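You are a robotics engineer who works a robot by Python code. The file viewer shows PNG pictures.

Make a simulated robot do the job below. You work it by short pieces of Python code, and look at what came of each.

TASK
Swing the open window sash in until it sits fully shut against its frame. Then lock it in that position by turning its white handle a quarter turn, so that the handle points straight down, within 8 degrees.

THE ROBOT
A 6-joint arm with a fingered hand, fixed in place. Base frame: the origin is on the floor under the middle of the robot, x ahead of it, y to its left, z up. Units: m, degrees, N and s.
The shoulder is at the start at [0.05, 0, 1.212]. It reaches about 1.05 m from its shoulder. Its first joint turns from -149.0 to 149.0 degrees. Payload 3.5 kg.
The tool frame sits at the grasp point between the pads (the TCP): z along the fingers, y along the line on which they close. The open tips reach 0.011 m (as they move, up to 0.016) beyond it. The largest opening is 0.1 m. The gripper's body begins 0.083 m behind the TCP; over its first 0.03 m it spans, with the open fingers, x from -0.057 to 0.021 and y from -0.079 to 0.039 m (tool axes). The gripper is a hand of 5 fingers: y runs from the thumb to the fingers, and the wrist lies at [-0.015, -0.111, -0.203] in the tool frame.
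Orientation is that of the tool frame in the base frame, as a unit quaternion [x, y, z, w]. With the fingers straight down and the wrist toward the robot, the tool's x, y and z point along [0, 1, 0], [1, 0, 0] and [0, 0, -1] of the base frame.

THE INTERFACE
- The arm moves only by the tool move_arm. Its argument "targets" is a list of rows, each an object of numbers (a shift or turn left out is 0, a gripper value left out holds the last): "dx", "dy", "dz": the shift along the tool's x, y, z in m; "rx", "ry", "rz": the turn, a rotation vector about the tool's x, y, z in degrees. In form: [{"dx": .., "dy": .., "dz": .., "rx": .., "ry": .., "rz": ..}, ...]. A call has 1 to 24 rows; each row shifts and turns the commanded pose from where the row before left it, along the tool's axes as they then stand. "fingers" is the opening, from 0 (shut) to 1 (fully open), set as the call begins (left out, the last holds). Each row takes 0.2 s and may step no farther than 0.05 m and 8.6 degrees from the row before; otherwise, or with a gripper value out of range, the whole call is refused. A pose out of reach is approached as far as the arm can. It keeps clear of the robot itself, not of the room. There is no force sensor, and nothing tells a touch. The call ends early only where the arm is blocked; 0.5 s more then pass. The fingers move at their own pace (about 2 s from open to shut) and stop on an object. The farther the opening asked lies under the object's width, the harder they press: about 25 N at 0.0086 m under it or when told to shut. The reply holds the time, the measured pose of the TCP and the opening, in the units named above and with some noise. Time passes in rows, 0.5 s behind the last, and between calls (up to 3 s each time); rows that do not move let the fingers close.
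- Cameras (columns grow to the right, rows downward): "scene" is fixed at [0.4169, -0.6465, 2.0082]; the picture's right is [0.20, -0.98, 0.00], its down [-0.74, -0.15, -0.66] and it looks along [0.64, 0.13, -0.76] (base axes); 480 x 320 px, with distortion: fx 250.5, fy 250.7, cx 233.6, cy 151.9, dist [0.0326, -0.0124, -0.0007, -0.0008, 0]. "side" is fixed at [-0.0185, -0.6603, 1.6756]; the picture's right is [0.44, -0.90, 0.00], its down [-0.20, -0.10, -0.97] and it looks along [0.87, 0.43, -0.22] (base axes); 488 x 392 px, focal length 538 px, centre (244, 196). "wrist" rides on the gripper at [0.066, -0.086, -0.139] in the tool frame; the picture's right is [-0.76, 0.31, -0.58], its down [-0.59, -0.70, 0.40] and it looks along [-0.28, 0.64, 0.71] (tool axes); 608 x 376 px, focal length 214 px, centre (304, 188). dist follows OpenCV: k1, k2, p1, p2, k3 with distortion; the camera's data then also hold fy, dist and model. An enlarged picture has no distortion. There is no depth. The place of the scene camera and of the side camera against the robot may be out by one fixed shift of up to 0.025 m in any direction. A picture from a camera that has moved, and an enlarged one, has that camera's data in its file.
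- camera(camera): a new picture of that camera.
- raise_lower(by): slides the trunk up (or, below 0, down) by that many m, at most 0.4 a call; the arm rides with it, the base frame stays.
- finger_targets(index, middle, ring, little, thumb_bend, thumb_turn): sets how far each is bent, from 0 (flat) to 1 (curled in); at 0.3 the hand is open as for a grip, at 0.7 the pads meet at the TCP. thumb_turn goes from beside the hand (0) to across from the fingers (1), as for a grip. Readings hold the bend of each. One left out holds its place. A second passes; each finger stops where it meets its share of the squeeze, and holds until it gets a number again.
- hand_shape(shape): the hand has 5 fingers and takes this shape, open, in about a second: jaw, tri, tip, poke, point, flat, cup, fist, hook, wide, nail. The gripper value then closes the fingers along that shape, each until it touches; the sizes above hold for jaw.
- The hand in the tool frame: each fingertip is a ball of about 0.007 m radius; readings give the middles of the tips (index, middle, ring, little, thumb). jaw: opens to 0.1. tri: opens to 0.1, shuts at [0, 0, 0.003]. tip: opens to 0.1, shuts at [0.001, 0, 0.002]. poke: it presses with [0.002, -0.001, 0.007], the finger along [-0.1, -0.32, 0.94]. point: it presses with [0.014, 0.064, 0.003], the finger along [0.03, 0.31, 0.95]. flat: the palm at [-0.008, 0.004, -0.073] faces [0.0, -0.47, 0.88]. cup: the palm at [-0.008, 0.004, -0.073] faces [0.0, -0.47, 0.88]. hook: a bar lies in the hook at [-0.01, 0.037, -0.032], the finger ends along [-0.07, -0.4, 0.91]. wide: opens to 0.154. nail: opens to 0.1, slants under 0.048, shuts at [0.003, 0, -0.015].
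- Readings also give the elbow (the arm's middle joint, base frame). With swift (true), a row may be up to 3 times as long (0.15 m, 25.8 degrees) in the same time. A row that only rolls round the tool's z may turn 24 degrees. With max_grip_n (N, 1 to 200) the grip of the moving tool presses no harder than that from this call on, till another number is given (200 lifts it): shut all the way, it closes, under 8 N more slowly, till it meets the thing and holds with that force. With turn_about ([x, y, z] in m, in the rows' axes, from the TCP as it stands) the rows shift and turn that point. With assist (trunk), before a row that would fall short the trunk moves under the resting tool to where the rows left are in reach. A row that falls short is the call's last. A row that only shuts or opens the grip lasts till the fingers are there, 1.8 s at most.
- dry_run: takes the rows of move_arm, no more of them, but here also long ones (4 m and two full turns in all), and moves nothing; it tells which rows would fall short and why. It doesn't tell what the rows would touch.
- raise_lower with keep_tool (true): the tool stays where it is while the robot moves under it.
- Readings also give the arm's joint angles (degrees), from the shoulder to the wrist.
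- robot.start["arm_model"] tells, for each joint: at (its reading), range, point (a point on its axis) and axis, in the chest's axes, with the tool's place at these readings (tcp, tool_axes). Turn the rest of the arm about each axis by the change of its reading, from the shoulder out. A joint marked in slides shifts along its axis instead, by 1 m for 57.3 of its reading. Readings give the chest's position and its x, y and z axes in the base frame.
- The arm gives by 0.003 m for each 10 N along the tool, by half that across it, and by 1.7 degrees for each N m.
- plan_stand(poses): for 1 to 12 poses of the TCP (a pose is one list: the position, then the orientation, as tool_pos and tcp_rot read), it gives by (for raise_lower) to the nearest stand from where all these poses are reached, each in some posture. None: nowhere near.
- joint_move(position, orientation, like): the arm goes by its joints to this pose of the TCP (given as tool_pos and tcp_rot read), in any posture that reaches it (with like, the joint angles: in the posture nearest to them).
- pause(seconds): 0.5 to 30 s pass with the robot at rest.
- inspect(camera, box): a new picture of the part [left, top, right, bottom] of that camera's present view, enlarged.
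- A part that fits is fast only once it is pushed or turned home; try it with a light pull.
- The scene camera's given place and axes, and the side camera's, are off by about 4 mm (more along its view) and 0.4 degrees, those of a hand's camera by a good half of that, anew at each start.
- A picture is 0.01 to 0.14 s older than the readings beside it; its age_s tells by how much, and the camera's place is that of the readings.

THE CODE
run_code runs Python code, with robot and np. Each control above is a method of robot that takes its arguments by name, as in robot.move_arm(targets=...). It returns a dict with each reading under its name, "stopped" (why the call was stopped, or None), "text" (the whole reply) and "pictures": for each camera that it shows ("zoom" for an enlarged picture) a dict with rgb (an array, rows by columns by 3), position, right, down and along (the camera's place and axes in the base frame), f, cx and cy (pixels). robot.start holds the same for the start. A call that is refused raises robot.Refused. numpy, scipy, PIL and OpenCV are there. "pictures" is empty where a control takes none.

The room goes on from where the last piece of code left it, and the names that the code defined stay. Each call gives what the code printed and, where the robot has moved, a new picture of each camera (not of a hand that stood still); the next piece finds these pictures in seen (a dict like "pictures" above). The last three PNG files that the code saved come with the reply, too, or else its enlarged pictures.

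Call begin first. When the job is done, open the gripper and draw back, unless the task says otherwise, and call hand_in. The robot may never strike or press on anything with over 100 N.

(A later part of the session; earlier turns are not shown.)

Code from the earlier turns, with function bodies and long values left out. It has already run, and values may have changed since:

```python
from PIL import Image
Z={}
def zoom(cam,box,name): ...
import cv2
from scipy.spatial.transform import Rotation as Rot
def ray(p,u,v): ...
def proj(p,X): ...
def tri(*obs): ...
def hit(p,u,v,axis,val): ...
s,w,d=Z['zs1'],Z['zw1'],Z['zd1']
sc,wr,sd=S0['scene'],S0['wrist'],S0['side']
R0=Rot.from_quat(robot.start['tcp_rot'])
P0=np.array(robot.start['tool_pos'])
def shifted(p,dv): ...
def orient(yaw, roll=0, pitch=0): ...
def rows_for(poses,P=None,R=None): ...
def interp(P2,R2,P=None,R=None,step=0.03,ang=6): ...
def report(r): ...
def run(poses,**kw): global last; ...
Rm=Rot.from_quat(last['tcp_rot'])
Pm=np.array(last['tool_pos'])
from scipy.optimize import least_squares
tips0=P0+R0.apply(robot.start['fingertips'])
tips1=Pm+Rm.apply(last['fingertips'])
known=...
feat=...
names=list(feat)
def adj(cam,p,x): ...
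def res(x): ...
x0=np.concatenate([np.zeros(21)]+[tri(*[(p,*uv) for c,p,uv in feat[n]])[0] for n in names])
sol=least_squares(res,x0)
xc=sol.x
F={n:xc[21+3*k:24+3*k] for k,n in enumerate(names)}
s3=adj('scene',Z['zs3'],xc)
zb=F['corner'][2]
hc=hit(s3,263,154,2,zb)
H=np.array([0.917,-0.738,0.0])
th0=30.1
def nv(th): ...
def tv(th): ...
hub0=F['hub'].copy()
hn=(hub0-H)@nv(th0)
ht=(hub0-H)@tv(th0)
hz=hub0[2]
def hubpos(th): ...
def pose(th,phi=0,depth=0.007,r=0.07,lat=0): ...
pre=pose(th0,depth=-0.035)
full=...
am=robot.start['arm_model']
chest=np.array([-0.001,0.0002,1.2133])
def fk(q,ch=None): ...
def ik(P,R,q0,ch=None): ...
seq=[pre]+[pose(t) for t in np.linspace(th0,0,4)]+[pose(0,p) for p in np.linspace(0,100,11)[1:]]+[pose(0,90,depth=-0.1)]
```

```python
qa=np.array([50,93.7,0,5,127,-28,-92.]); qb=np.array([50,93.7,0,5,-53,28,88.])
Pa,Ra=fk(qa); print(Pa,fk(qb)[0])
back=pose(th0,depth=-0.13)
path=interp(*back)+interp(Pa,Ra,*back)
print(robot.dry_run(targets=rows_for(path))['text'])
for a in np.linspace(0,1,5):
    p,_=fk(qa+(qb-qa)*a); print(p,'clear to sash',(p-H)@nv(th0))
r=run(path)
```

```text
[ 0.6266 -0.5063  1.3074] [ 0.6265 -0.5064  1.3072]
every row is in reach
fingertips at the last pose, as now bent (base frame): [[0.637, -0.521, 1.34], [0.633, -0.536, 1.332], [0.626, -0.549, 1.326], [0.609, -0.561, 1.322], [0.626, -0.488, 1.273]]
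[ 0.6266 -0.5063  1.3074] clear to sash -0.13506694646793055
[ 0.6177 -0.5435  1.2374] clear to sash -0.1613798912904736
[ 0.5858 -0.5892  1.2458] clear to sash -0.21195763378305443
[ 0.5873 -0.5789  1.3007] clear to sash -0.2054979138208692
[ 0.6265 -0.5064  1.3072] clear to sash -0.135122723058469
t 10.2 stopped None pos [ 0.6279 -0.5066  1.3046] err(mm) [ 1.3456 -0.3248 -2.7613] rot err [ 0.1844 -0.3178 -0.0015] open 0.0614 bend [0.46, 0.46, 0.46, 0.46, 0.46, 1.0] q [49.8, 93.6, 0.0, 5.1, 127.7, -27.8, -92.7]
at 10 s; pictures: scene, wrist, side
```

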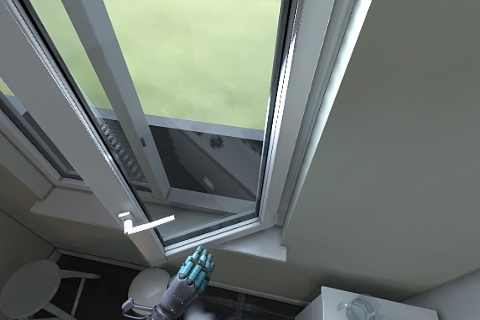

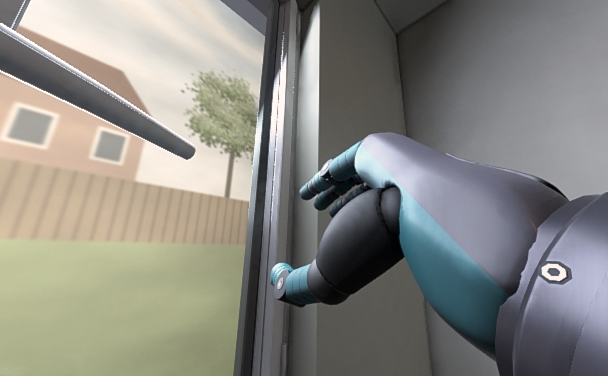

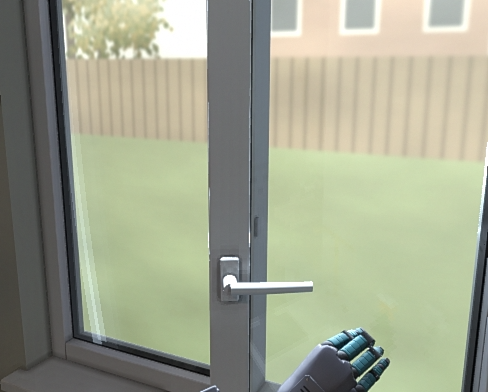

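```python
wv=seen['wrist']; print('tip pred',proj(adj('wrist',wv,xc),F['tip']),'obs (190,152)')
print(tri((adj('wrist',wv,xc),190.5,152),(adj('scene',s,xc),367,149),(adj('side',d,xc),438,224)))
qa=np.array([56,93.7,0,2.5,127,-28,-92.]); qb=np.array([56,93.7,0,2.5,-53,28,88.])
Pa,Ra=fk(qa); print(Pa,(Pa-H)@nv(th0))
r=run(interp(Pa,Ra))
r=robot.joint_move(position=Pa.tolist(),orientation=Ra.as_quat().tolist(),like=qb.tolist()); last=r; report(r)
```

```text
tip pred [189.9983 153.4318] obs (190,152)
(array([ 0.6933, -0.4348,  1.3684]), array([0.0003, 0.0007, 0.0009]))
[ 0.5461 -0.5276  1.3046] -0.2153836022044995
t 11.3 stopped None pos [ 0.547  -0.5272  1.3048] err(mm) [0.8936 0.4446 0.1765] rot err [ 0.119  -0.3824 -0.0108] open 0.0614 bend [0.46, 0.46, 0.46, 0.46, 0.46, 1.0] q [55.7, 93.7, 0.0, 2.5, 128.0, -27.7, -92.8]
t 14.9 stopped None pos [ 0.5464 -0.5282  1.3041] err(mm) [ 0.2936 -0.5554 -0.5235] rot err [-0.2648 -0.1188 -0.0911] open 0.0614 bend [0.46, 0.46, 0.46, 0.46, 0.46, 1.0] q [55.8, 93.8, 0.0, 2.5, -52.8, 27.8, 87.7]
at 15 s; pictures: scene, wrist, side
```

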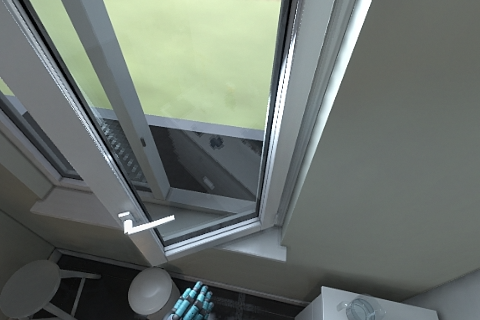

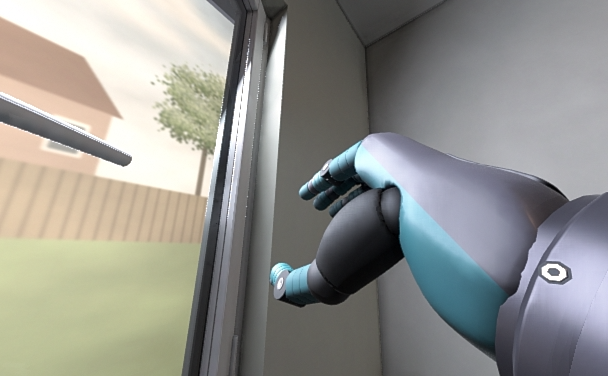

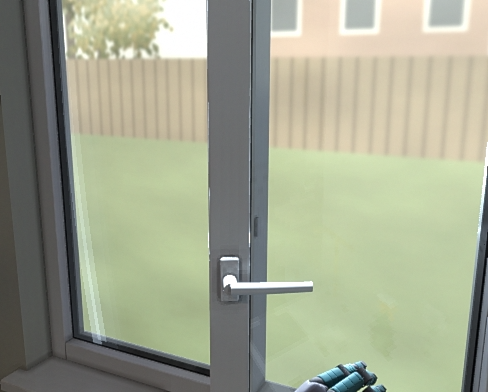

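```python
back=pose(th0,depth=-0.11)
g=pose(th0,depth=0.008)
full=[back,g]+[pose(t) for t in np.linspace(th0,0,8)[1:]]+[pose(0,p) for p in np.linspace(0,96,7)[1:]]
print(robot.dry_run(targets=rows_for(full))['text'])
r=run(interp(*back)+interp(*pre,*back,step=0.025)+interp(*g,*pre,step=0.012))
zoom('wrist',[170,110,390,300],'zw3')
zoom('scene',[110,190,200,260],'zs5')
```

```text
every row is in reach
fingertips at the last pose, as now bent (base frame): [[0.882, -0.272, 1.3], [0.882, -0.27, 1.283], [0.878, -0.27, 1.267], [0.864, -0.269, 1.251], [0.881, -0.197, 1.302]]
t 18.9 stopped None pos [ 0.6708 -0.3892  1.3683] err(mm) [ 0.2526 -0.9097  0.6242] rot err [-0.1107 -0.0298  0.0583] open 0.0614 bend [0.46, 0.46, 0.46, 0.46, 0.46, 1.0] q [47.9, 93.7, 0.0, 11.4, -53.1, 78.4, 85.8]
zw3 {'position': array([ 0.5164, -0.4005,  1.2815]), 'right': array([-0.1162, -0.9437,  0.3095]), 'down': array([ 0.6415, -0.3094, -0.702 ]), 'along': array([0.7582, 0.117 , 0.6414]), 'f': 423.9, 'cx': 351.5, 'cy': 154.4, 'age_s': 0.024, 'rgb': (376, 608, 3)}
zs5 {'position': array([ 0.4169, -0.6465,  2.0082]), 'right': array([ 0.2045, -0.9789,  0.    ]), 'down': array([-0.7394, -0.1544, -0.6553]), 'along': array([ 0.6415,  0.134 , -0.7553]), 'f': 1151.2, 'cx': 598.1, 'cy': -173.7, 'age_s': 0.035, 'rgb': (320, 480, 3)}
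at 19 s; pictures: scene, wrist, side, zw3.png, zs5.png
```

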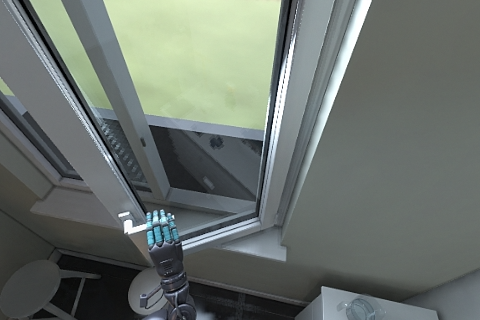

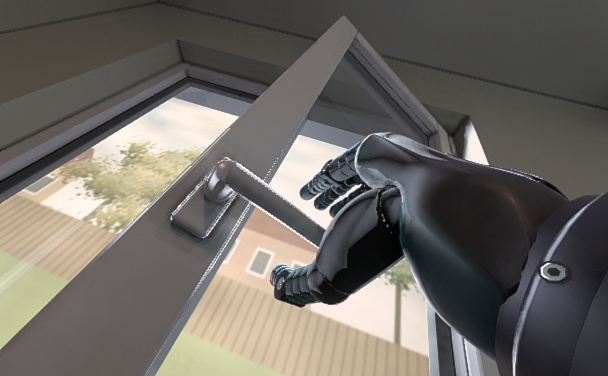

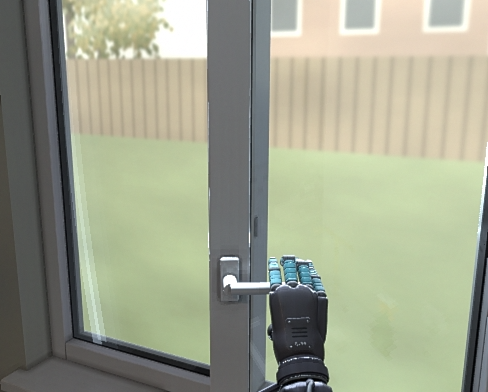

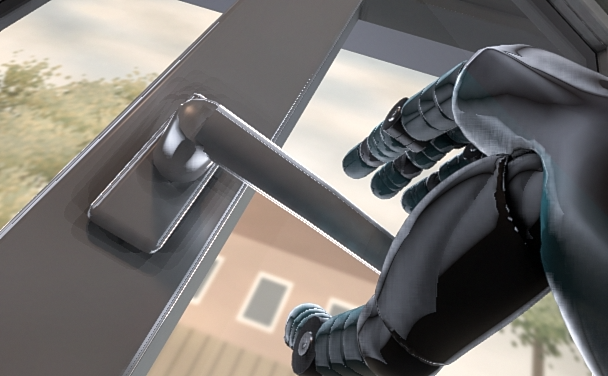

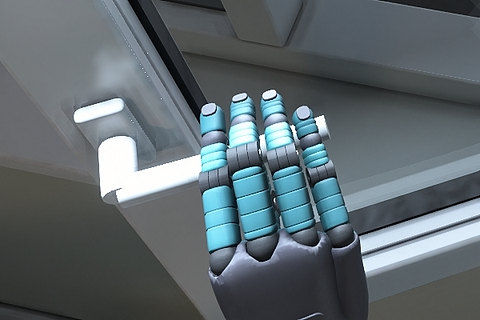

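```python
r=run([g]*3,fingers=0.0,max_grip_n=25)
r=run([g]*3)
print(r['fingertips'])
zoom('wrist',[170,110,390,300],'zw4')
zoom('scene',[110,190,200,260],'zs6')
```

```text
t 22.1 stopped None pos [ 0.6712 -0.387   1.367 ] err(mm) [ 0.6526  1.2903 -0.6758] rot err [-0.4128 -0.2297 -0.0822] open 0.0093 bend [0.67, 0.67, 0.65, 0.69, 0.67, 1.0] q [48.0, 93.7, 0.0, 11.4, -53.1, 78.4, 85.3]
t 22.8 stopped None pos [ 0.6712 -0.387   1.3669] err(mm) [ 0.6526  1.2903 -0.7758] rot err [-0.3725 -0.1595 -0.012 ] open 0.0093 bend [0.66, 0.67, 0.65, 0.69, 0.67, 1.0] q [48.0, 93.7, 0.0, 11.4, -53.1, 78.4, 85.4]
[[0.0072, 0.012, 0.0029], [-0.0113, 0.0126, 0.0038], [-0.0268, 0.0132, 0.0008], [-0.043, 0.0103, -0.0113], [0.0012, -0.011, 0.0024]]
zw4 {'position': array([ 0.5166, -0.4026,  1.2806]), 'right': array([-0.1215, -0.9422,  0.3124]), 'down': array([ 0.6414, -0.3147, -0.6997]), 'along': array([0.7575, 0.1154, 0.6425]), 'f': 423.9, 'cx': 351.5, 'cy': 154.4, 'age_s': 0.043, 'rgb': (376, 608, 3)}
zs6 {'position': array([ 0.4169, -0.6465,  2.0082]), 'right': array([ 0.2045, -0.9789,  0.    ]), 'down': array([-0.7394, -0.1544, -0.6553]), 'along': array([ 0.6415,  0.134 , -0.7553]), 'f': 1151.2, 'cx': 598.1, 'cy': -173.7, 'age_s': 0.021, 'rgb': (320, 480, 3)}
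at 23 s; pictures: scene, wrist, side, zw4.png, zs6.png
```

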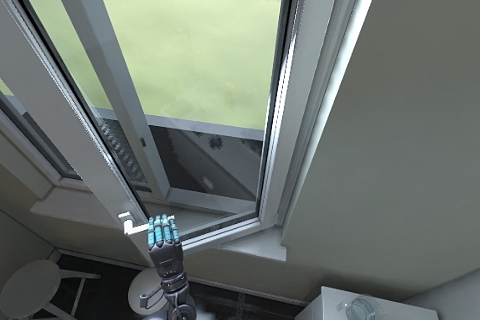

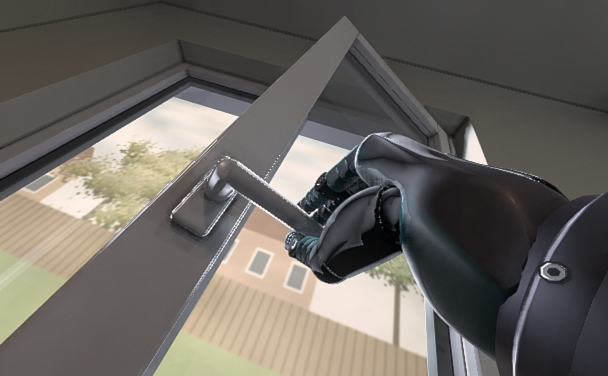

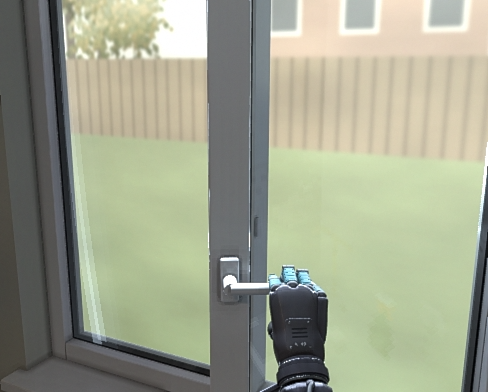

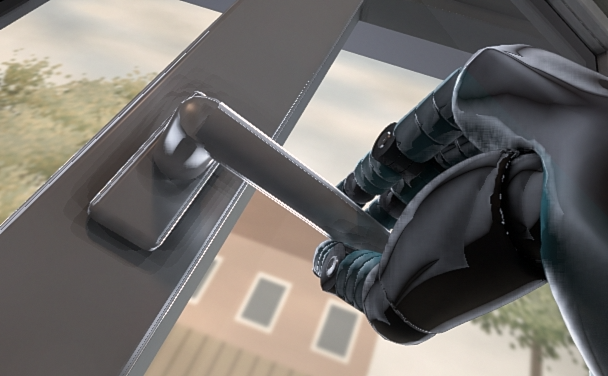

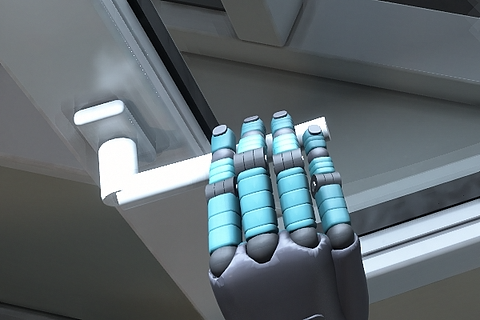

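```python
D=0.008
r=run([pose(t,depth=D) for t in np.linspace(th0,16,15)[1:]])
print(r['fingertips'])
zoom('wrist',[170,110,390,300],'zw5')
```

```text
t 26.0 stopped None pos [ 0.7624 -0.3383  1.3669] err(mm) [-0.767   0.4868 -0.7758] rot err [-0.0975 -0.1294 -0.2582] open 0.0084 bend [0.67, 0.67, 0.66, 0.68, 0.67, 1.0] q [37.9, 93.8, 0.0, 10.6, -48.5, 59.3, 69.2]
[[0.0065, 0.0106, 0.003], [-0.0111, 0.0113, 0.0041], [-0.0274, 0.0116, 0.0013], [-0.043, 0.0103, -0.0113], [-0.0002, -0.0109, 0.0024]]
zw5 {'position': array([ 0.6115, -0.312 ,  1.2813]), 'right': array([-0.3502, -0.8844,  0.3086]), 'down': array([ 0.5464, -0.4605, -0.6996]), 'along': array([ 0.7608, -0.0764,  0.6445]), 'f': 423.9, 'cx': 351.5, 'cy': 154.4, 'age_s': 0.025, 'rgb': (376, 608, 3)}
at 26 s; pictures: scene, wrist, side, zw5.png
```

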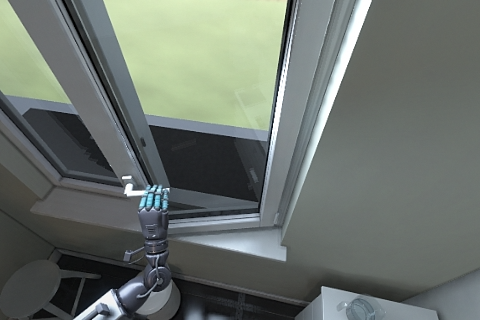

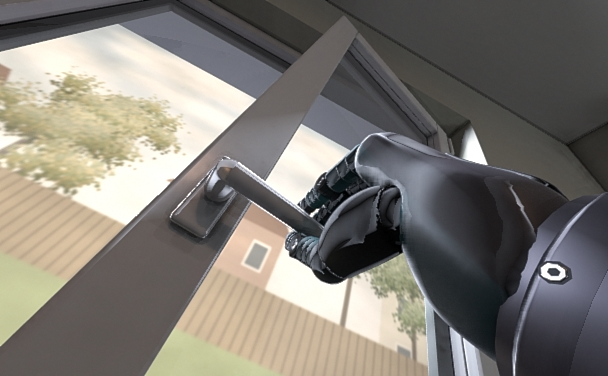

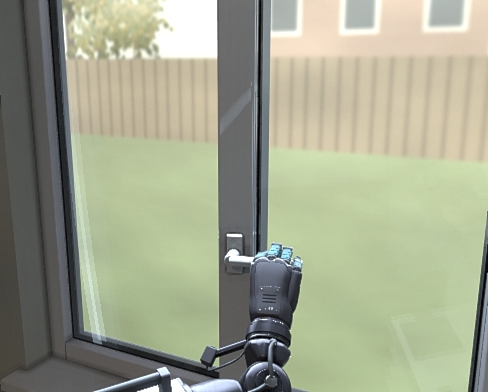

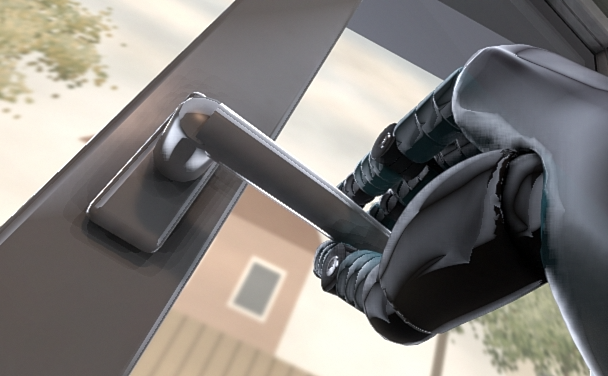

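```python
r=run([pose(t,depth=D) for t in np.linspace(16,3,16)[1:]])
print(r['fingertips'])
zoom('wrist',[170,110,390,300],'zw6')
zoom('scene',[130,140,295,250],'zs7')
```

```text
t 29.4 stopped None pos [ 0.8589 -0.3146  1.3681] err(mm) [ 1.9868 -0.1863  0.4242] rot err [-0.2879  0.0498 -0.3062] open 0.0087 bend [0.67, 0.68, 0.66, 0.7, 0.67, 1.0] q [29.2, 93.7, 0.0, 12.4, -37.4, 44.5, 48.9]
[[0.0065, 0.0106, 0.003], [-0.0105, 0.0101, 0.0031], [-0.0272, 0.0125, -0.0005], [-0.0423, 0.0113, -0.0116], [0.0, -0.0099, 0.0019]]
zw6 {'position': array([ 0.7162, -0.2554,  1.2802]), 'right': array([-0.5399, -0.7818,  0.3121]), 'down': array([ 0.4262, -0.5737, -0.6995]), 'along': array([ 0.7258, -0.2446,  0.6429]), 'f': 423.9, 'cx': 351.5, 'cy': 154.4, 'age_s': 0.025, 'rgb': (376, 608, 3)}
zs7 {'position': array([ 0.4169, -0.6465,  2.0082]), 'right': array([ 0.2045, -0.9789,  0.    ]), 'down': array([-0.7394, -0.1544, -0.6553]), 'along': array([ 0.6415,  0.134 , -0.7553]), 'f': 731.9, 'cx': 300.8, 'cy': 34.5, 'age_s': 0.036, 'rgb': (320, 480, 3)}
at 29 s; pictures: scene, wrist, side, zw6.png, zs7.png
```

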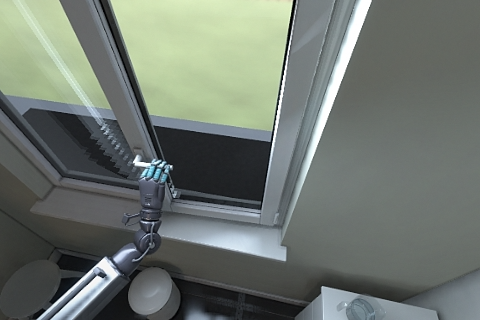

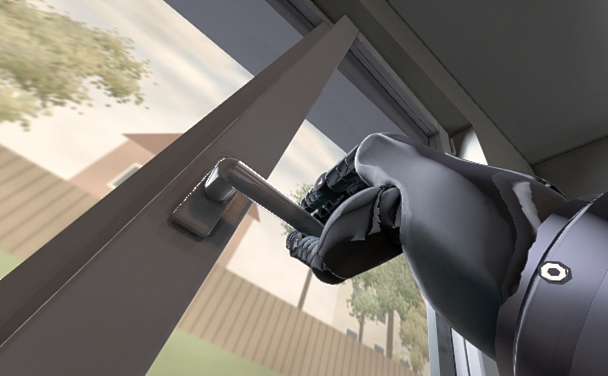

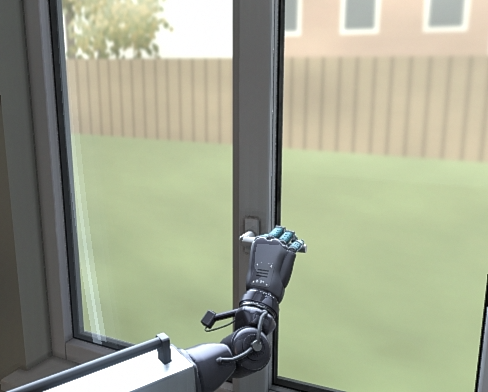

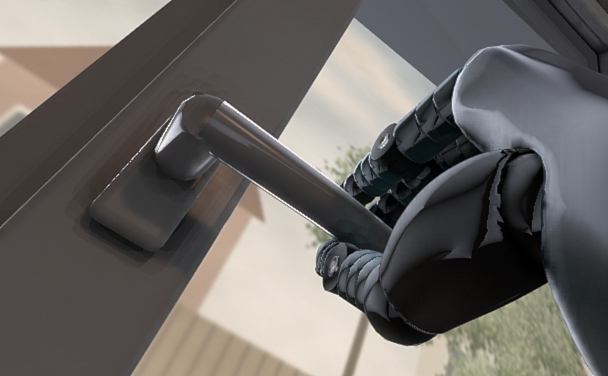

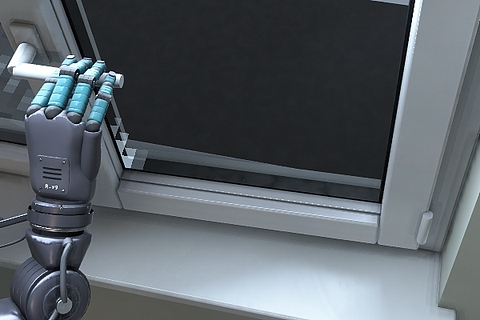

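```python
def snap(cam,box):
    return robot.inspect(camera=cam,box=box)['pictures']['zoom']
boxS=[115,125,195,178]; boxD=[215,195,297,261]
log=[]
def step_to(p,tag):
    r=run([p]*1)
    a=snap('scene',boxS); b=snap('side',boxD); c=snap('wrist',[170,110,390,300])
    log.append((tag,r,a,b,c)); return r
def montage(items,name='m.png'):
    rows=[]
    for tag,r,a,b,c in items:
        ims=[cv2.resize(x['rgb'],(int(x['rgb'].shape[1]*320/x['rgb'].shape[0]),320)) for x in (a,b,c)]
        im=np.ascontiguousarray(np.hstack(ims)); cv2.putText(im,str(tag),(5,20),0,0.7,(255,255,0),2); rows.append(im)
    Image.fromarray(np.vstack(rows)).save(name)
for t in (2,1,0.5,0):
    step_to(pose(t,depth=D),t)
montage(log)
```

```text
t 30.0 stopped None pos [ 0.866  -0.3144  1.3686] err(mm) [ 1.6851 -0.9704  0.9242] rot err [-0.3437 -0.006  -0.2813] open 0.0082 bend [0.68, 0.69, 0.68, 0.69, 0.67, 1.0] q [28.6, 93.7, 0.0, 12.7, -36.3, 43.6, 47.1]
t 30.6 stopped None pos [ 0.8731 -0.3136  1.3674] err(mm) [ 1.3673 -1.0252 -0.2758] rot err [-0.3437 -0.003   0.0313] open 0.0081 bend [0.68, 0.7, 0.68, 0.69, 0.68, 1.0] q [28.1, 93.6, 0.0, 12.9, -35.0, 42.8, 45.3]
t 31.2 stopped None pos [ 0.8755 -0.3141  1.3678] err(mm) [ 0.0531 -1.904   0.1242] rot err [-0.1722  0.0566 -0.2134] open 0.0082 bend [0.68, 0.7, 0.68, 0.68, 0.67, 1.0] q [27.8, 93.6, 0.0, 13.0, -34.2, 42.2, 44.4]
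t 31.9 stopped None pos [ 0.8793 -0.3124  1.3682] err(mm) [ 0.1357 -0.5504  0.5242] rot err [-0.4584  0.     -0.2292] open 0.0082 bend [0.68, 0.7, 0.68, 0.69, 0.67, 1.0] q [27.6, 93.6, 0.0, 13.1, -33.7, 42.0, 43.4]
at 32 s; pictures: scene, wrist, side, m.png
```

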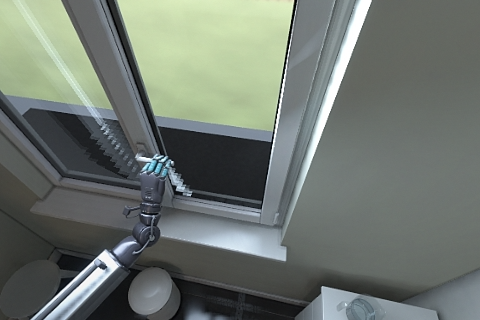

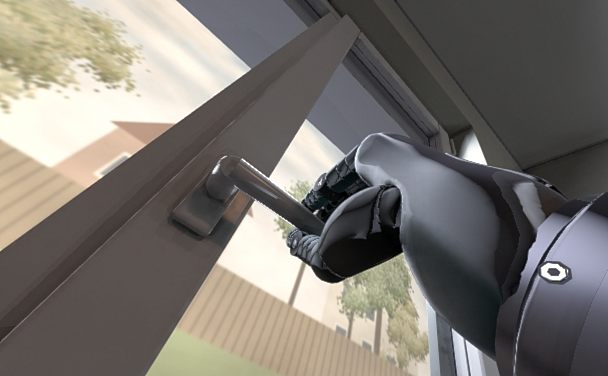

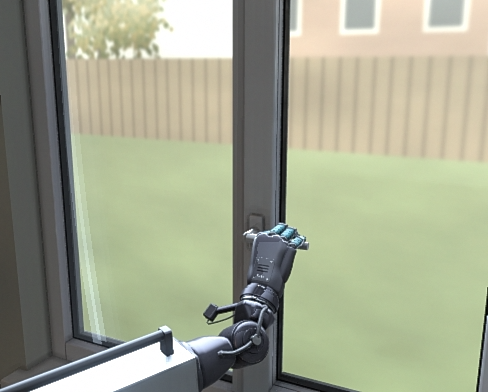

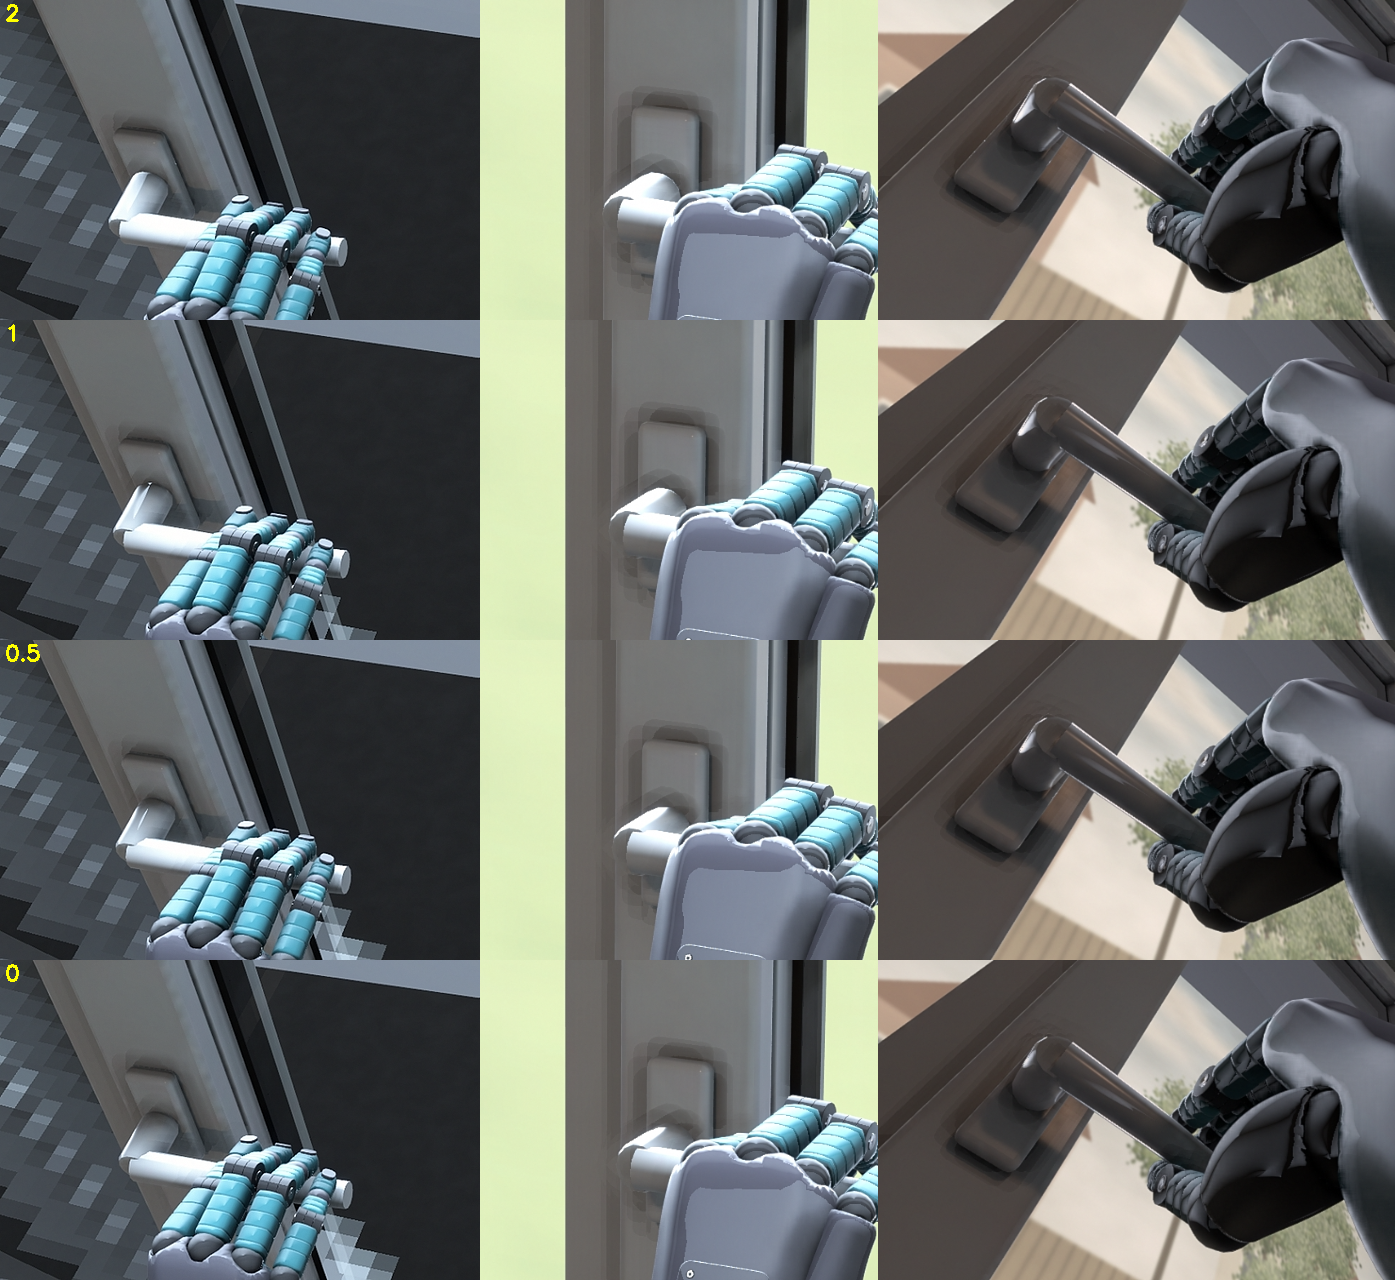

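```python
def edge(b):
    g=b['rgb'][10:110,:,1].astype(float)
    out=[]
    for row in g:
        i=np.argmax(row[300:]>140)+300
        lo,hi=row[i-5],row[i+5]; out.append(i-5+np.sum((hi-row[i-5:i+6])/(hi-lo)))
    return np.mean(out)
for e in (0.002,0.004,0.006):
    step_to(pose(0,depth=D+e),f'+{e}')
for tag,r,a,b,c in log: print(tag,r['tool_pos'],round(edge(b),2))
montage(log[-3:])
```

```text
t 32.4 stopped None pos [ 0.8811 -0.3125  1.3679] err(mm) [-0.0643 -0.6504  0.2242] rot err [-0.573   0.     -0.1146] open 0.0082 bend [0.68, 0.7, 0.68, 0.7, 0.67, 1.0] q [27.5, 93.6, 0.0, 13.2, -33.7, 41.9, 43.2]
t 33.0 stopped None pos [ 0.8827 -0.3124  1.3687] err(mm) [-0.4643 -0.5504  1.0242] rot err [-0.4013 -0.0573 -0.2866] open 0.0082 bend [0.69, 0.7, 0.69, 0.69, 0.67, 1.0] q [27.4, 93.6, 0.0, 13.3, -33.5, 41.9, 43.1]
t 33.5 stopped None pos [ 0.8828 -0.3125  1.3684] err(mm) [-2.3643 -0.6504  0.7242] rot err [-0.2863 -0.0573 -0.2863] open 0.008 bend [0.69, 0.71, 0.69, 0.7, 0.67, 1.0] q [27.4, 93.6, 0.0, 13.3, -33.4, 41.8, 43.0]
2 [0.866, -0.3144, 1.3686] 326.81
1 [0.8731, -0.3136, 1.3674] 334.5
0.5 [0.8755, -0.3141, 1.3678] 338.14
0 [0.8793, -0.3124, 1.3682] 343.43
+0.002 [0.8811, -0.3125, 1.3679] 344.59
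+0.004 [0.8827, -0.3124, 1.3687] 344.77
+0.006 [0.8828, -0.3125, 1.3684] 345.73
at 34 s; pictures: scene, wrist, side, m.png
```

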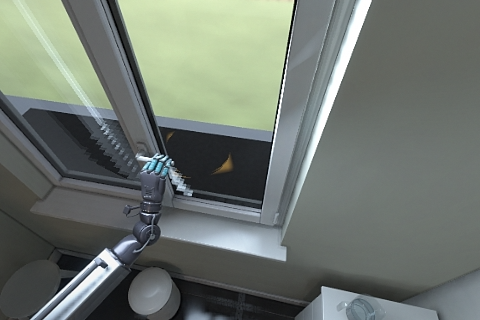

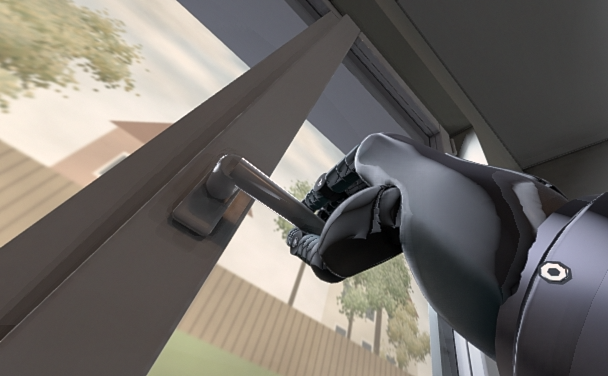

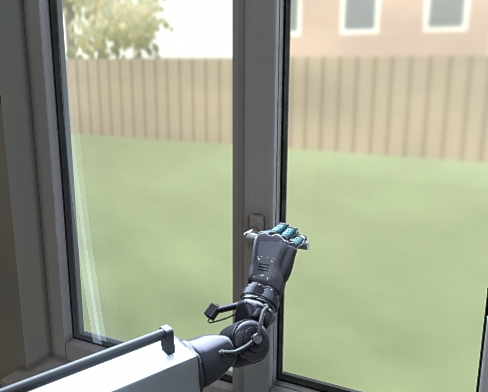

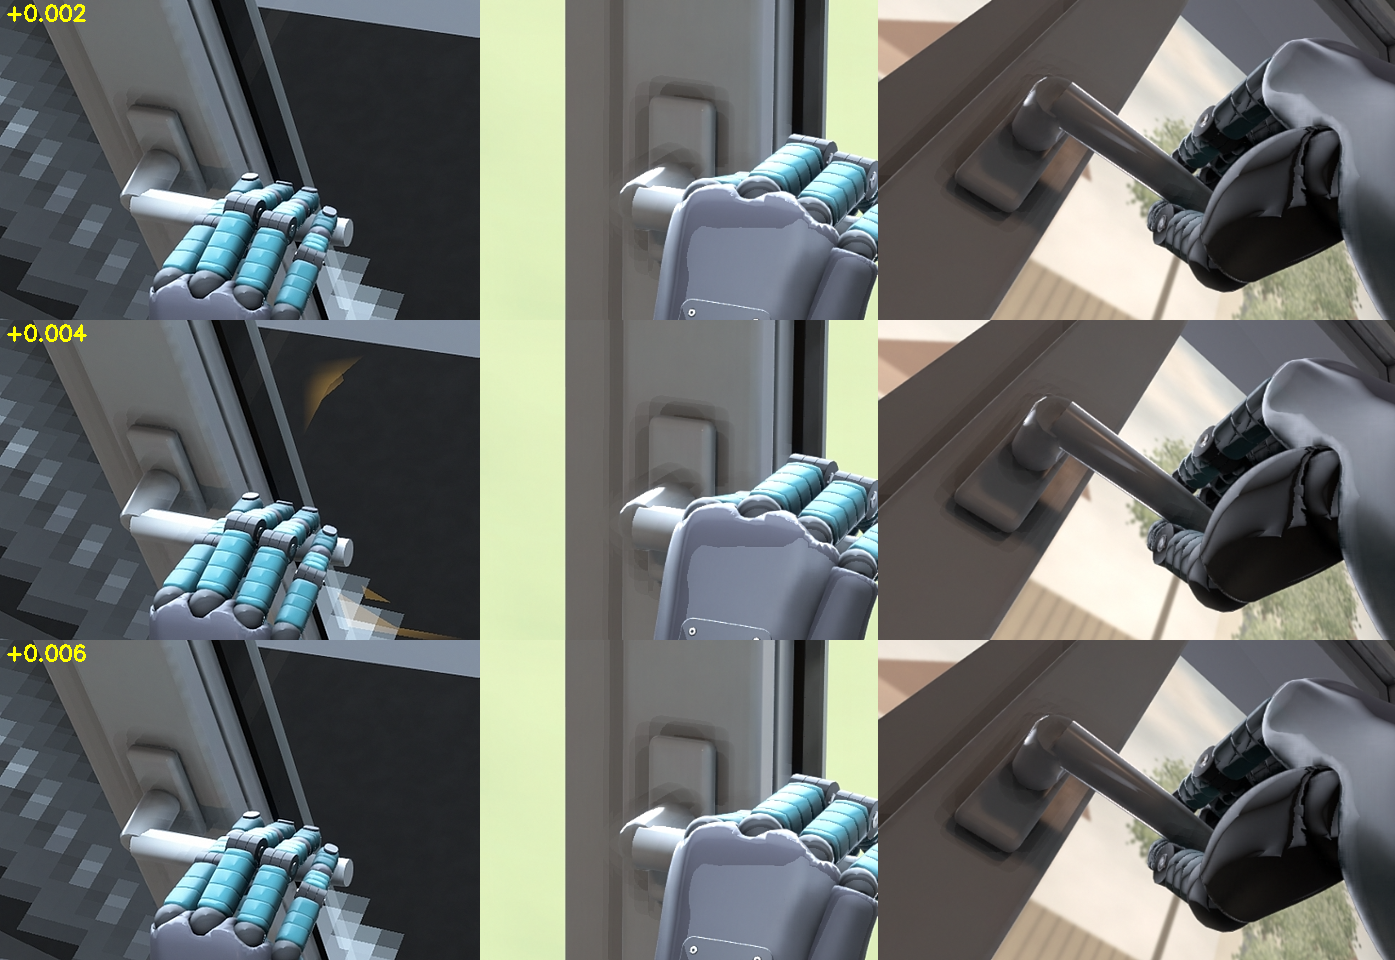

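```python
for e in (0.008,0.010):
    step_to(pose(0,depth=D+e),f'+{e}'); print(last['fingertips'])
for tag,r,a,b,c in log: print(tag,r['tool_pos'],round(edge(b),2))
montage(log[-3:])
```

```text
t 34.2 stopped None pos [ 0.8871 -0.313   1.3667] err(mm) [-0.0643 -1.1504 -0.9758] rot err [-0.4584  0.     -0.2292] open 0.007 bend [0.69, 0.71, 0.7, 0.69, 0.69, 1.0] q [27.2, 93.6, 0.0, 13.5, -33.4, 41.8, 42.7]
[[0.0029, 0.0085, 0.0021], [-0.011, 0.0051, 0.0019], [-0.0269, 0.008, -0.0009], [-0.0439, 0.0114, -0.0117], [0.0015, -0.0048, 0.0]]
t 34.9 stopped None pos [ 0.8894 -0.312   1.3688] err(mm) [ 0.2357 -0.1504  1.1242] rot err [-0.3438  0.     -0.3438] open 0.0048 bend [0.69, 0.72, 0.71, 0.7, 0.71, 1.0] q [27.1, 93.6, 0.0, 13.6, -33.3, 41.7, 42.7]
[[0.0029, 0.0085, 0.0021], [-0.0106, 0.0034, 0.0008], [-0.0265, 0.0068, -0.0009], [-0.0428, 0.0124, -0.0119], [0.0014, -0.0023, -0.0004]]
2 [0.866, -0.3144, 1.3686] 326.81
1 [0.8731, -0.3136, 1.3674] 334.5
0.5 [0.8755, -0.3141, 1.3678] 338.14
0 [0.8793, -0.3124, 1.3682] 343.43
+0.002 [0.8811, -0.3125, 1.3679] 344.59
+0.004 [0.8827, -0.3124, 1.3687] 344.77
+0.006 [0.8828, -0.3125, 1.3684] 345.73
+0.008 [0.8871, -0.313, 1.3667] 344.87
+0.01 [0.8894, -0.312, 1.3688] 344.74
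at 35 s; pictures: scene, wrist, side, m.png
```

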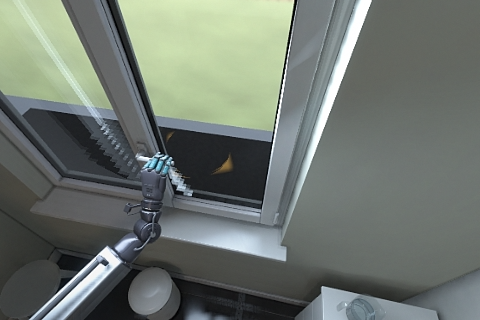

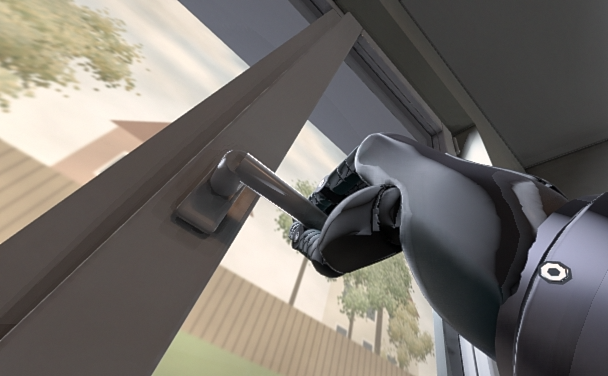

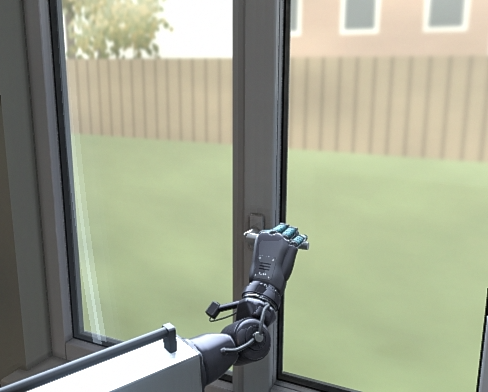

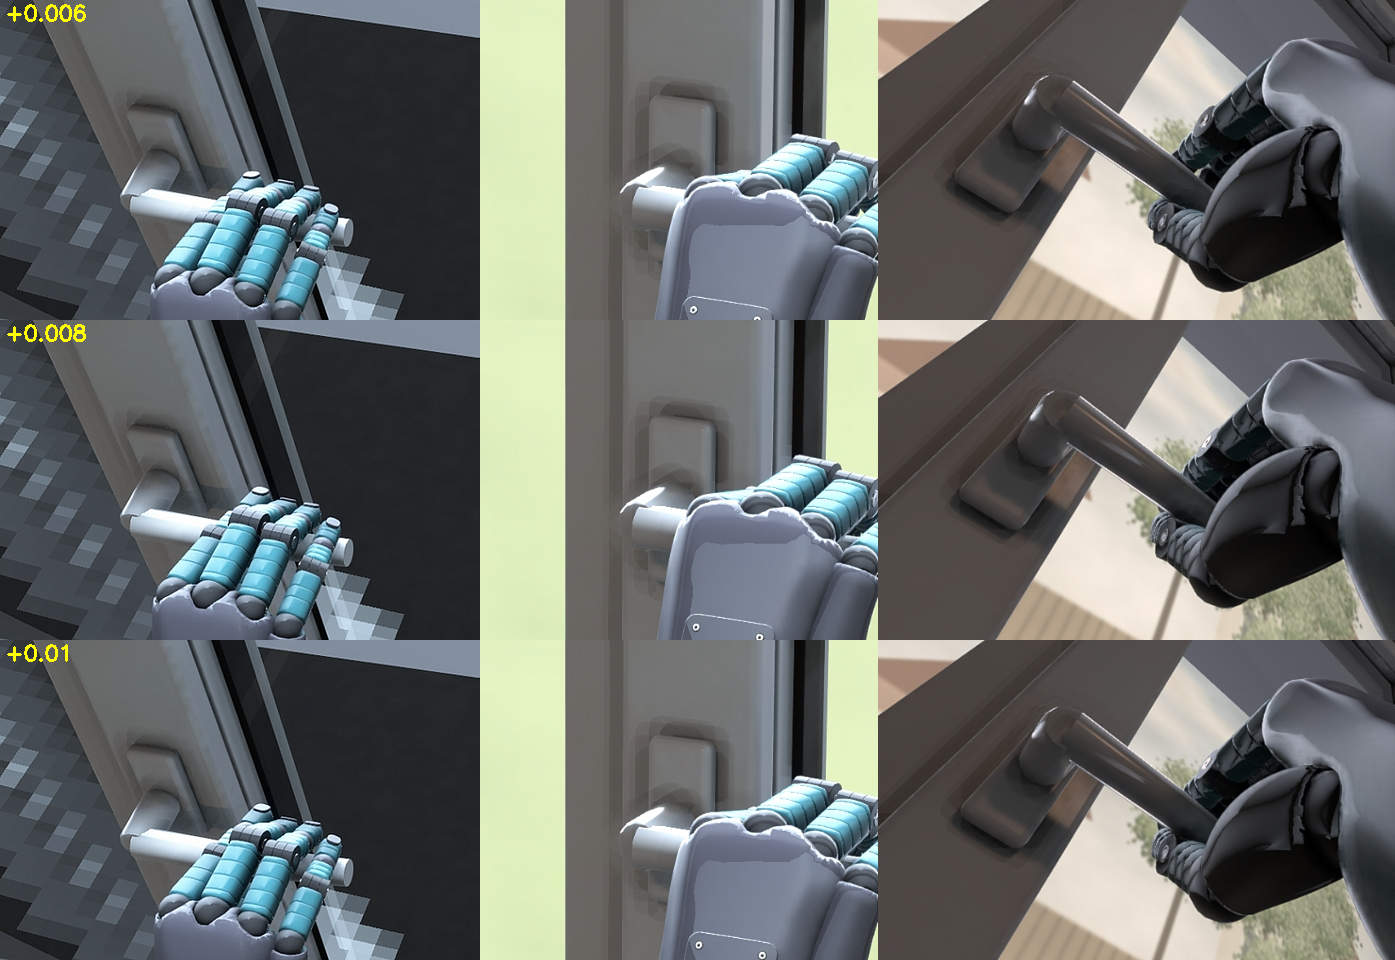

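```python
zoom('scene',[165,165,295,252],'zs8')
zoom('wrist',[290,0,390,62],'zw8')
zoom('wrist',[0,230,200,376],'zw9')
```

```text
zs8 {'position': array([ 0.4169, -0.6465,  2.0082]), 'right': array([ 0.2045, -0.9789,  0.    ]), 'down': array([-0.7394, -0.1544, -0.6553]), 'along': array([ 0.6415,  0.134 , -0.7553]), 'f': 926.1, 'cx': 253.0, 'cy': -48.5, 'age_s': 0.029, 'rgb': (320, 480, 3)}
zw8 {'position': array([ 0.7514, -0.245 ,  1.28  ]), 'right': array([-0.5794, -0.752 ,  0.3141]), 'down': array([ 0.3955, -0.5965, -0.6985]), 'along': array([ 0.7126, -0.2806,  0.643 ]), 'f': 1299.0, 'cx': 85.7, 'cy': 1140.1, 'age_s': 0.018, 'rgb': (376, 608, 3)}
zw9 {'position': array([ 0.7514, -0.245 ,  1.28  ]), 'right': array([-0.5794, -0.752 ,  0.3141]), 'down': array([ 0.3955, -0.5965, -0.6985]), 'along': array([ 0.7126, -0.2806,  0.643 ]), 'f': 551.6, 'cx': 782.9, 'cy': -108.2, 'age_s': 0.018, 'rgb': (376, 608, 3)}
at 35 s; pictures: zs8.png, zw8.png, zw9.png
```

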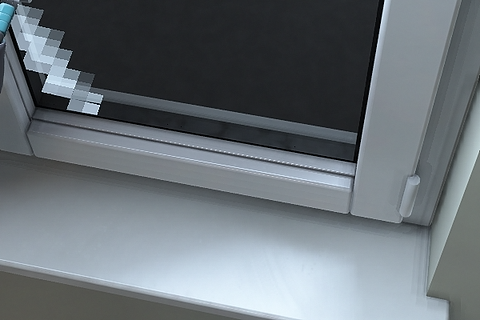

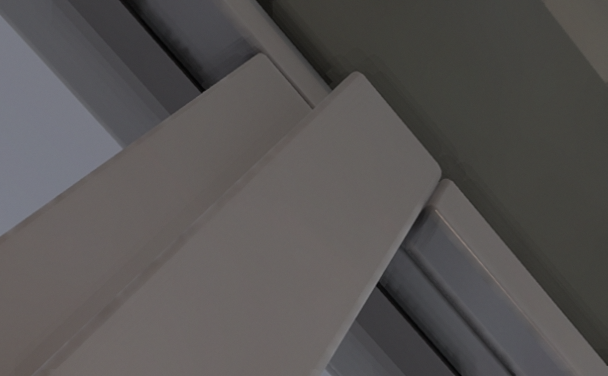

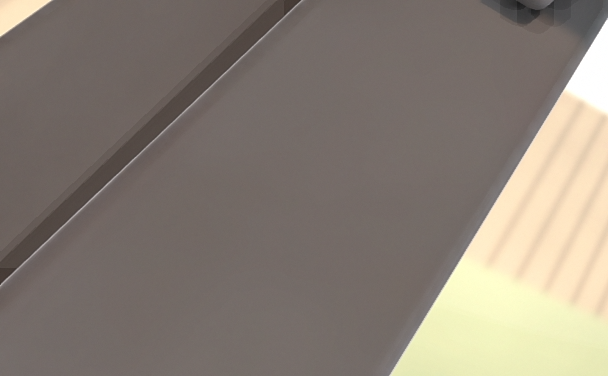

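```python
from scipy.ndimage import gaussian_filter, map_coordinates
def fitline(p,a,b,hw=4,sign=0):
    g=gaussian_filter(p['rgb'].astype(float).mean(2),0.8); a=np.array(a,float);b=np.array(b,float)
    for it in range(2):
        t=(b-a)/np.linalg.norm(b-a); n=np.array([-t[1],t[0]]); pts=[]
        o=np.arange(-hw,hw+.01,0.1)
        for k in np.linspace(0,1,80):
            c=a+(b-a)*k; v=map_coordinates(g,[c[1]+o*n[1],c[0]+o*n[0]],order=3,mode='nearest'); gr=np.gradient(v)
            gr=np.abs(gr) if sign==0 else sign*gr
            pts.append((k,o[np.argmax(gr)]))
        pts=np.array(pts); m=np.ones(len(pts),bool)
        for _ in range(4):
            co=np.polyfit(pts[m,0],pts[m,1],1); e=pts[:,1]-np.polyval(co,pts[:,0]); m=np.abs(e)<max(0.4,2*np.std(e[m]))
        a,b=a+n*co[1],b+n*(co[0]+co[1]); hw=2
    return a,b,np.std(e[m]),m.sum()
def azim(p,a,b,z=0.97):
    A_=hit(p,*a,2,z);B_=hit(p,*b,2,z); return np.degrees(np.arctan2(B_[0]-A_[0],A_[1]-B_[1])),A_,B_
p=adj('scene',Z['zs8'],xc)
lsd=cv2.createLineSegmentDetector()
def lines(p,minlen=120):
    g=cv2.cvtColor(p['rgb'],cv2.COLOR_RGB2GRAY); g=cv2.normalize(g,None,0,255,cv2.NORM_MINMAX)
    L=lsd.detect(g)[0].reshape(-1,4); out=[]
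    for l in L:
        if np.hypot(l[2]-l[0],l[3]-l[1])>minlen and abs(l[2]-l[0])>abs(l[3]-l[1]):
            a,b=(l[:2],l[2:]) if l[0]<l[2] else (l[2:],l[:2]); out.append((a,b))
    return sorted(out,key=lambda t:t[0][1])
for a,b in lines(p):
    a2,b2,sd_,n_=fitline(p,a,b,2); print(np.round(a),np.round(b),round(azim(p,a,b)[0],2),round(azim(p,a2,b2)[0],2),round(sd_,2))
zoom('scene',[20,150,150,237],'zs9'); p=adj('scene',Z['zs9'],xc)
for a,b in lines(p):
    a2,b2,sd_,n_=fitline(p,a,b,2); print(np.round(a),np.round(b),round(azim(p,a,b)[0],2),round(azim(p,a2,b2)[0],2),round(sd_,2))
zoom('scene',[155,115,275,195],'zs10')
```

```text
[92. 87.] [356. 132.] 0.43 0.42 0.09
[104.  99.] [236. 123.] 0.16 0.41 0.08
[ 37. 108.] [354. 164.] 0.54 0.45 0.07
[ 98. 115.] [351. 160.] 0.42 0.45 0.08
[ 34. 118.] [353. 175.] 0.42 0.43 0.1
[ 32. 120.] [349. 177.] 0.32 0.34 1.0
[ 69. 140.] [347. 189.] 0.67 0.69 0.12
[114. 144.] [316. 180.] 0.68 0.54 0.73
[ 36. 156.] [346. 213.] 0.44 0.44 0.09
[ -0. 263.] [299. 322.] 0.62 0.37 0.09
[  1. 271.] [239. 319.] 0.47 0.47 0.08
zs9 {'position': array([ 0.4169, -0.6465,  2.0082]), 'right': array([ 0.2045, -0.9789,  0.    ]), 'down': array([-0.7394, -0.1544, -0.6553]), 'along': array([ 0.6415,  0.134 , -0.7553]), 'f': 928.7, 'cx': 782.4, 'cy': 6.7, 'age_s': 0.029, 'rgb': (320, 480, 3)}
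[177.  72.] [442. 118.] 0.44 0.43 0.08
[158.  96.] [442. 146.] 0.43 0.45 0.08
[155.  99.] [443. 150.] 0.4 0.45 0.08
[273. 102.] [415. 126.] 0.45 0.45 0.08
[219. 129.] [382. 159.] 0.41 0.41 0.18
[127. 132.] [438. 189.] 0.38 -0.19 0.52
[ 48. 229.] [403. 301.] 0.42 0.42 0.09
zs10 {'position': array([ 0.4169, -0.6465,  2.0082]), 'right': array([ 0.2045, -0.9789,  0.    ]), 'down': array([-0.7394, -0.1544, -0.6553]), 'along': array([ 0.6415,  0.134 , -0.7553]), 'f': 1003.4, 'cx': 313.9, 'cy': 147.6, 'age_s': 0.029, 'rgb': (320, 480, 3)}
at 35 s; pictures: zs9.png, zs10.png
```

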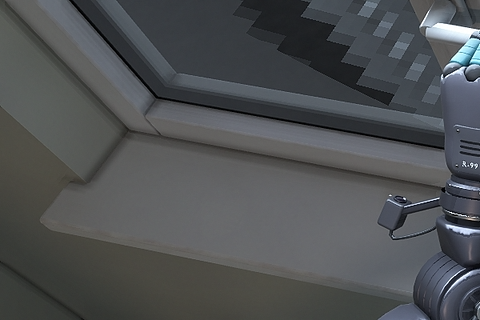

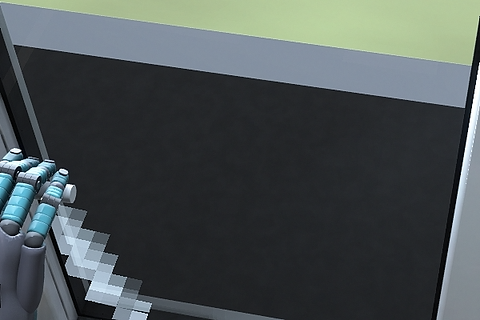

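```python
tag,r,a,b,c=log[-1]
hb=hubpos(0)+np.array([0.0015,0,0])
ims=[]
for cam,p in (('scene',a),('side',b),('wrist',c)):
    q=adj(cam,p,xc); im=cv2.resize(p['rgb'],None,fx=2,fy=2,interpolation=cv2.INTER_CUBIC)
    for X in (hb,hb+[0.0352,0,0],hb+[0.0352,0.013,0.0335],hb+[0.0352,-0.013,0.0335],hb+[0.0352,0.013,-0.0335],hb+[0.0352,-0.013,-0.0335],hb+[0.005,-0.122,0]):
        u=proj(q,X)*2; cv2.circle(im,(int(u[0]),int(u[1])),3,(255,0,0),-1)
    Image.fromarray(im).save(f'ov_{cam}.png')
print(hb)
```

```text
[ 0.8727 -0.2418  1.3677]
at 35 s; pictures: ov_scene.png, ov_side.png, ov_wrist.png
```

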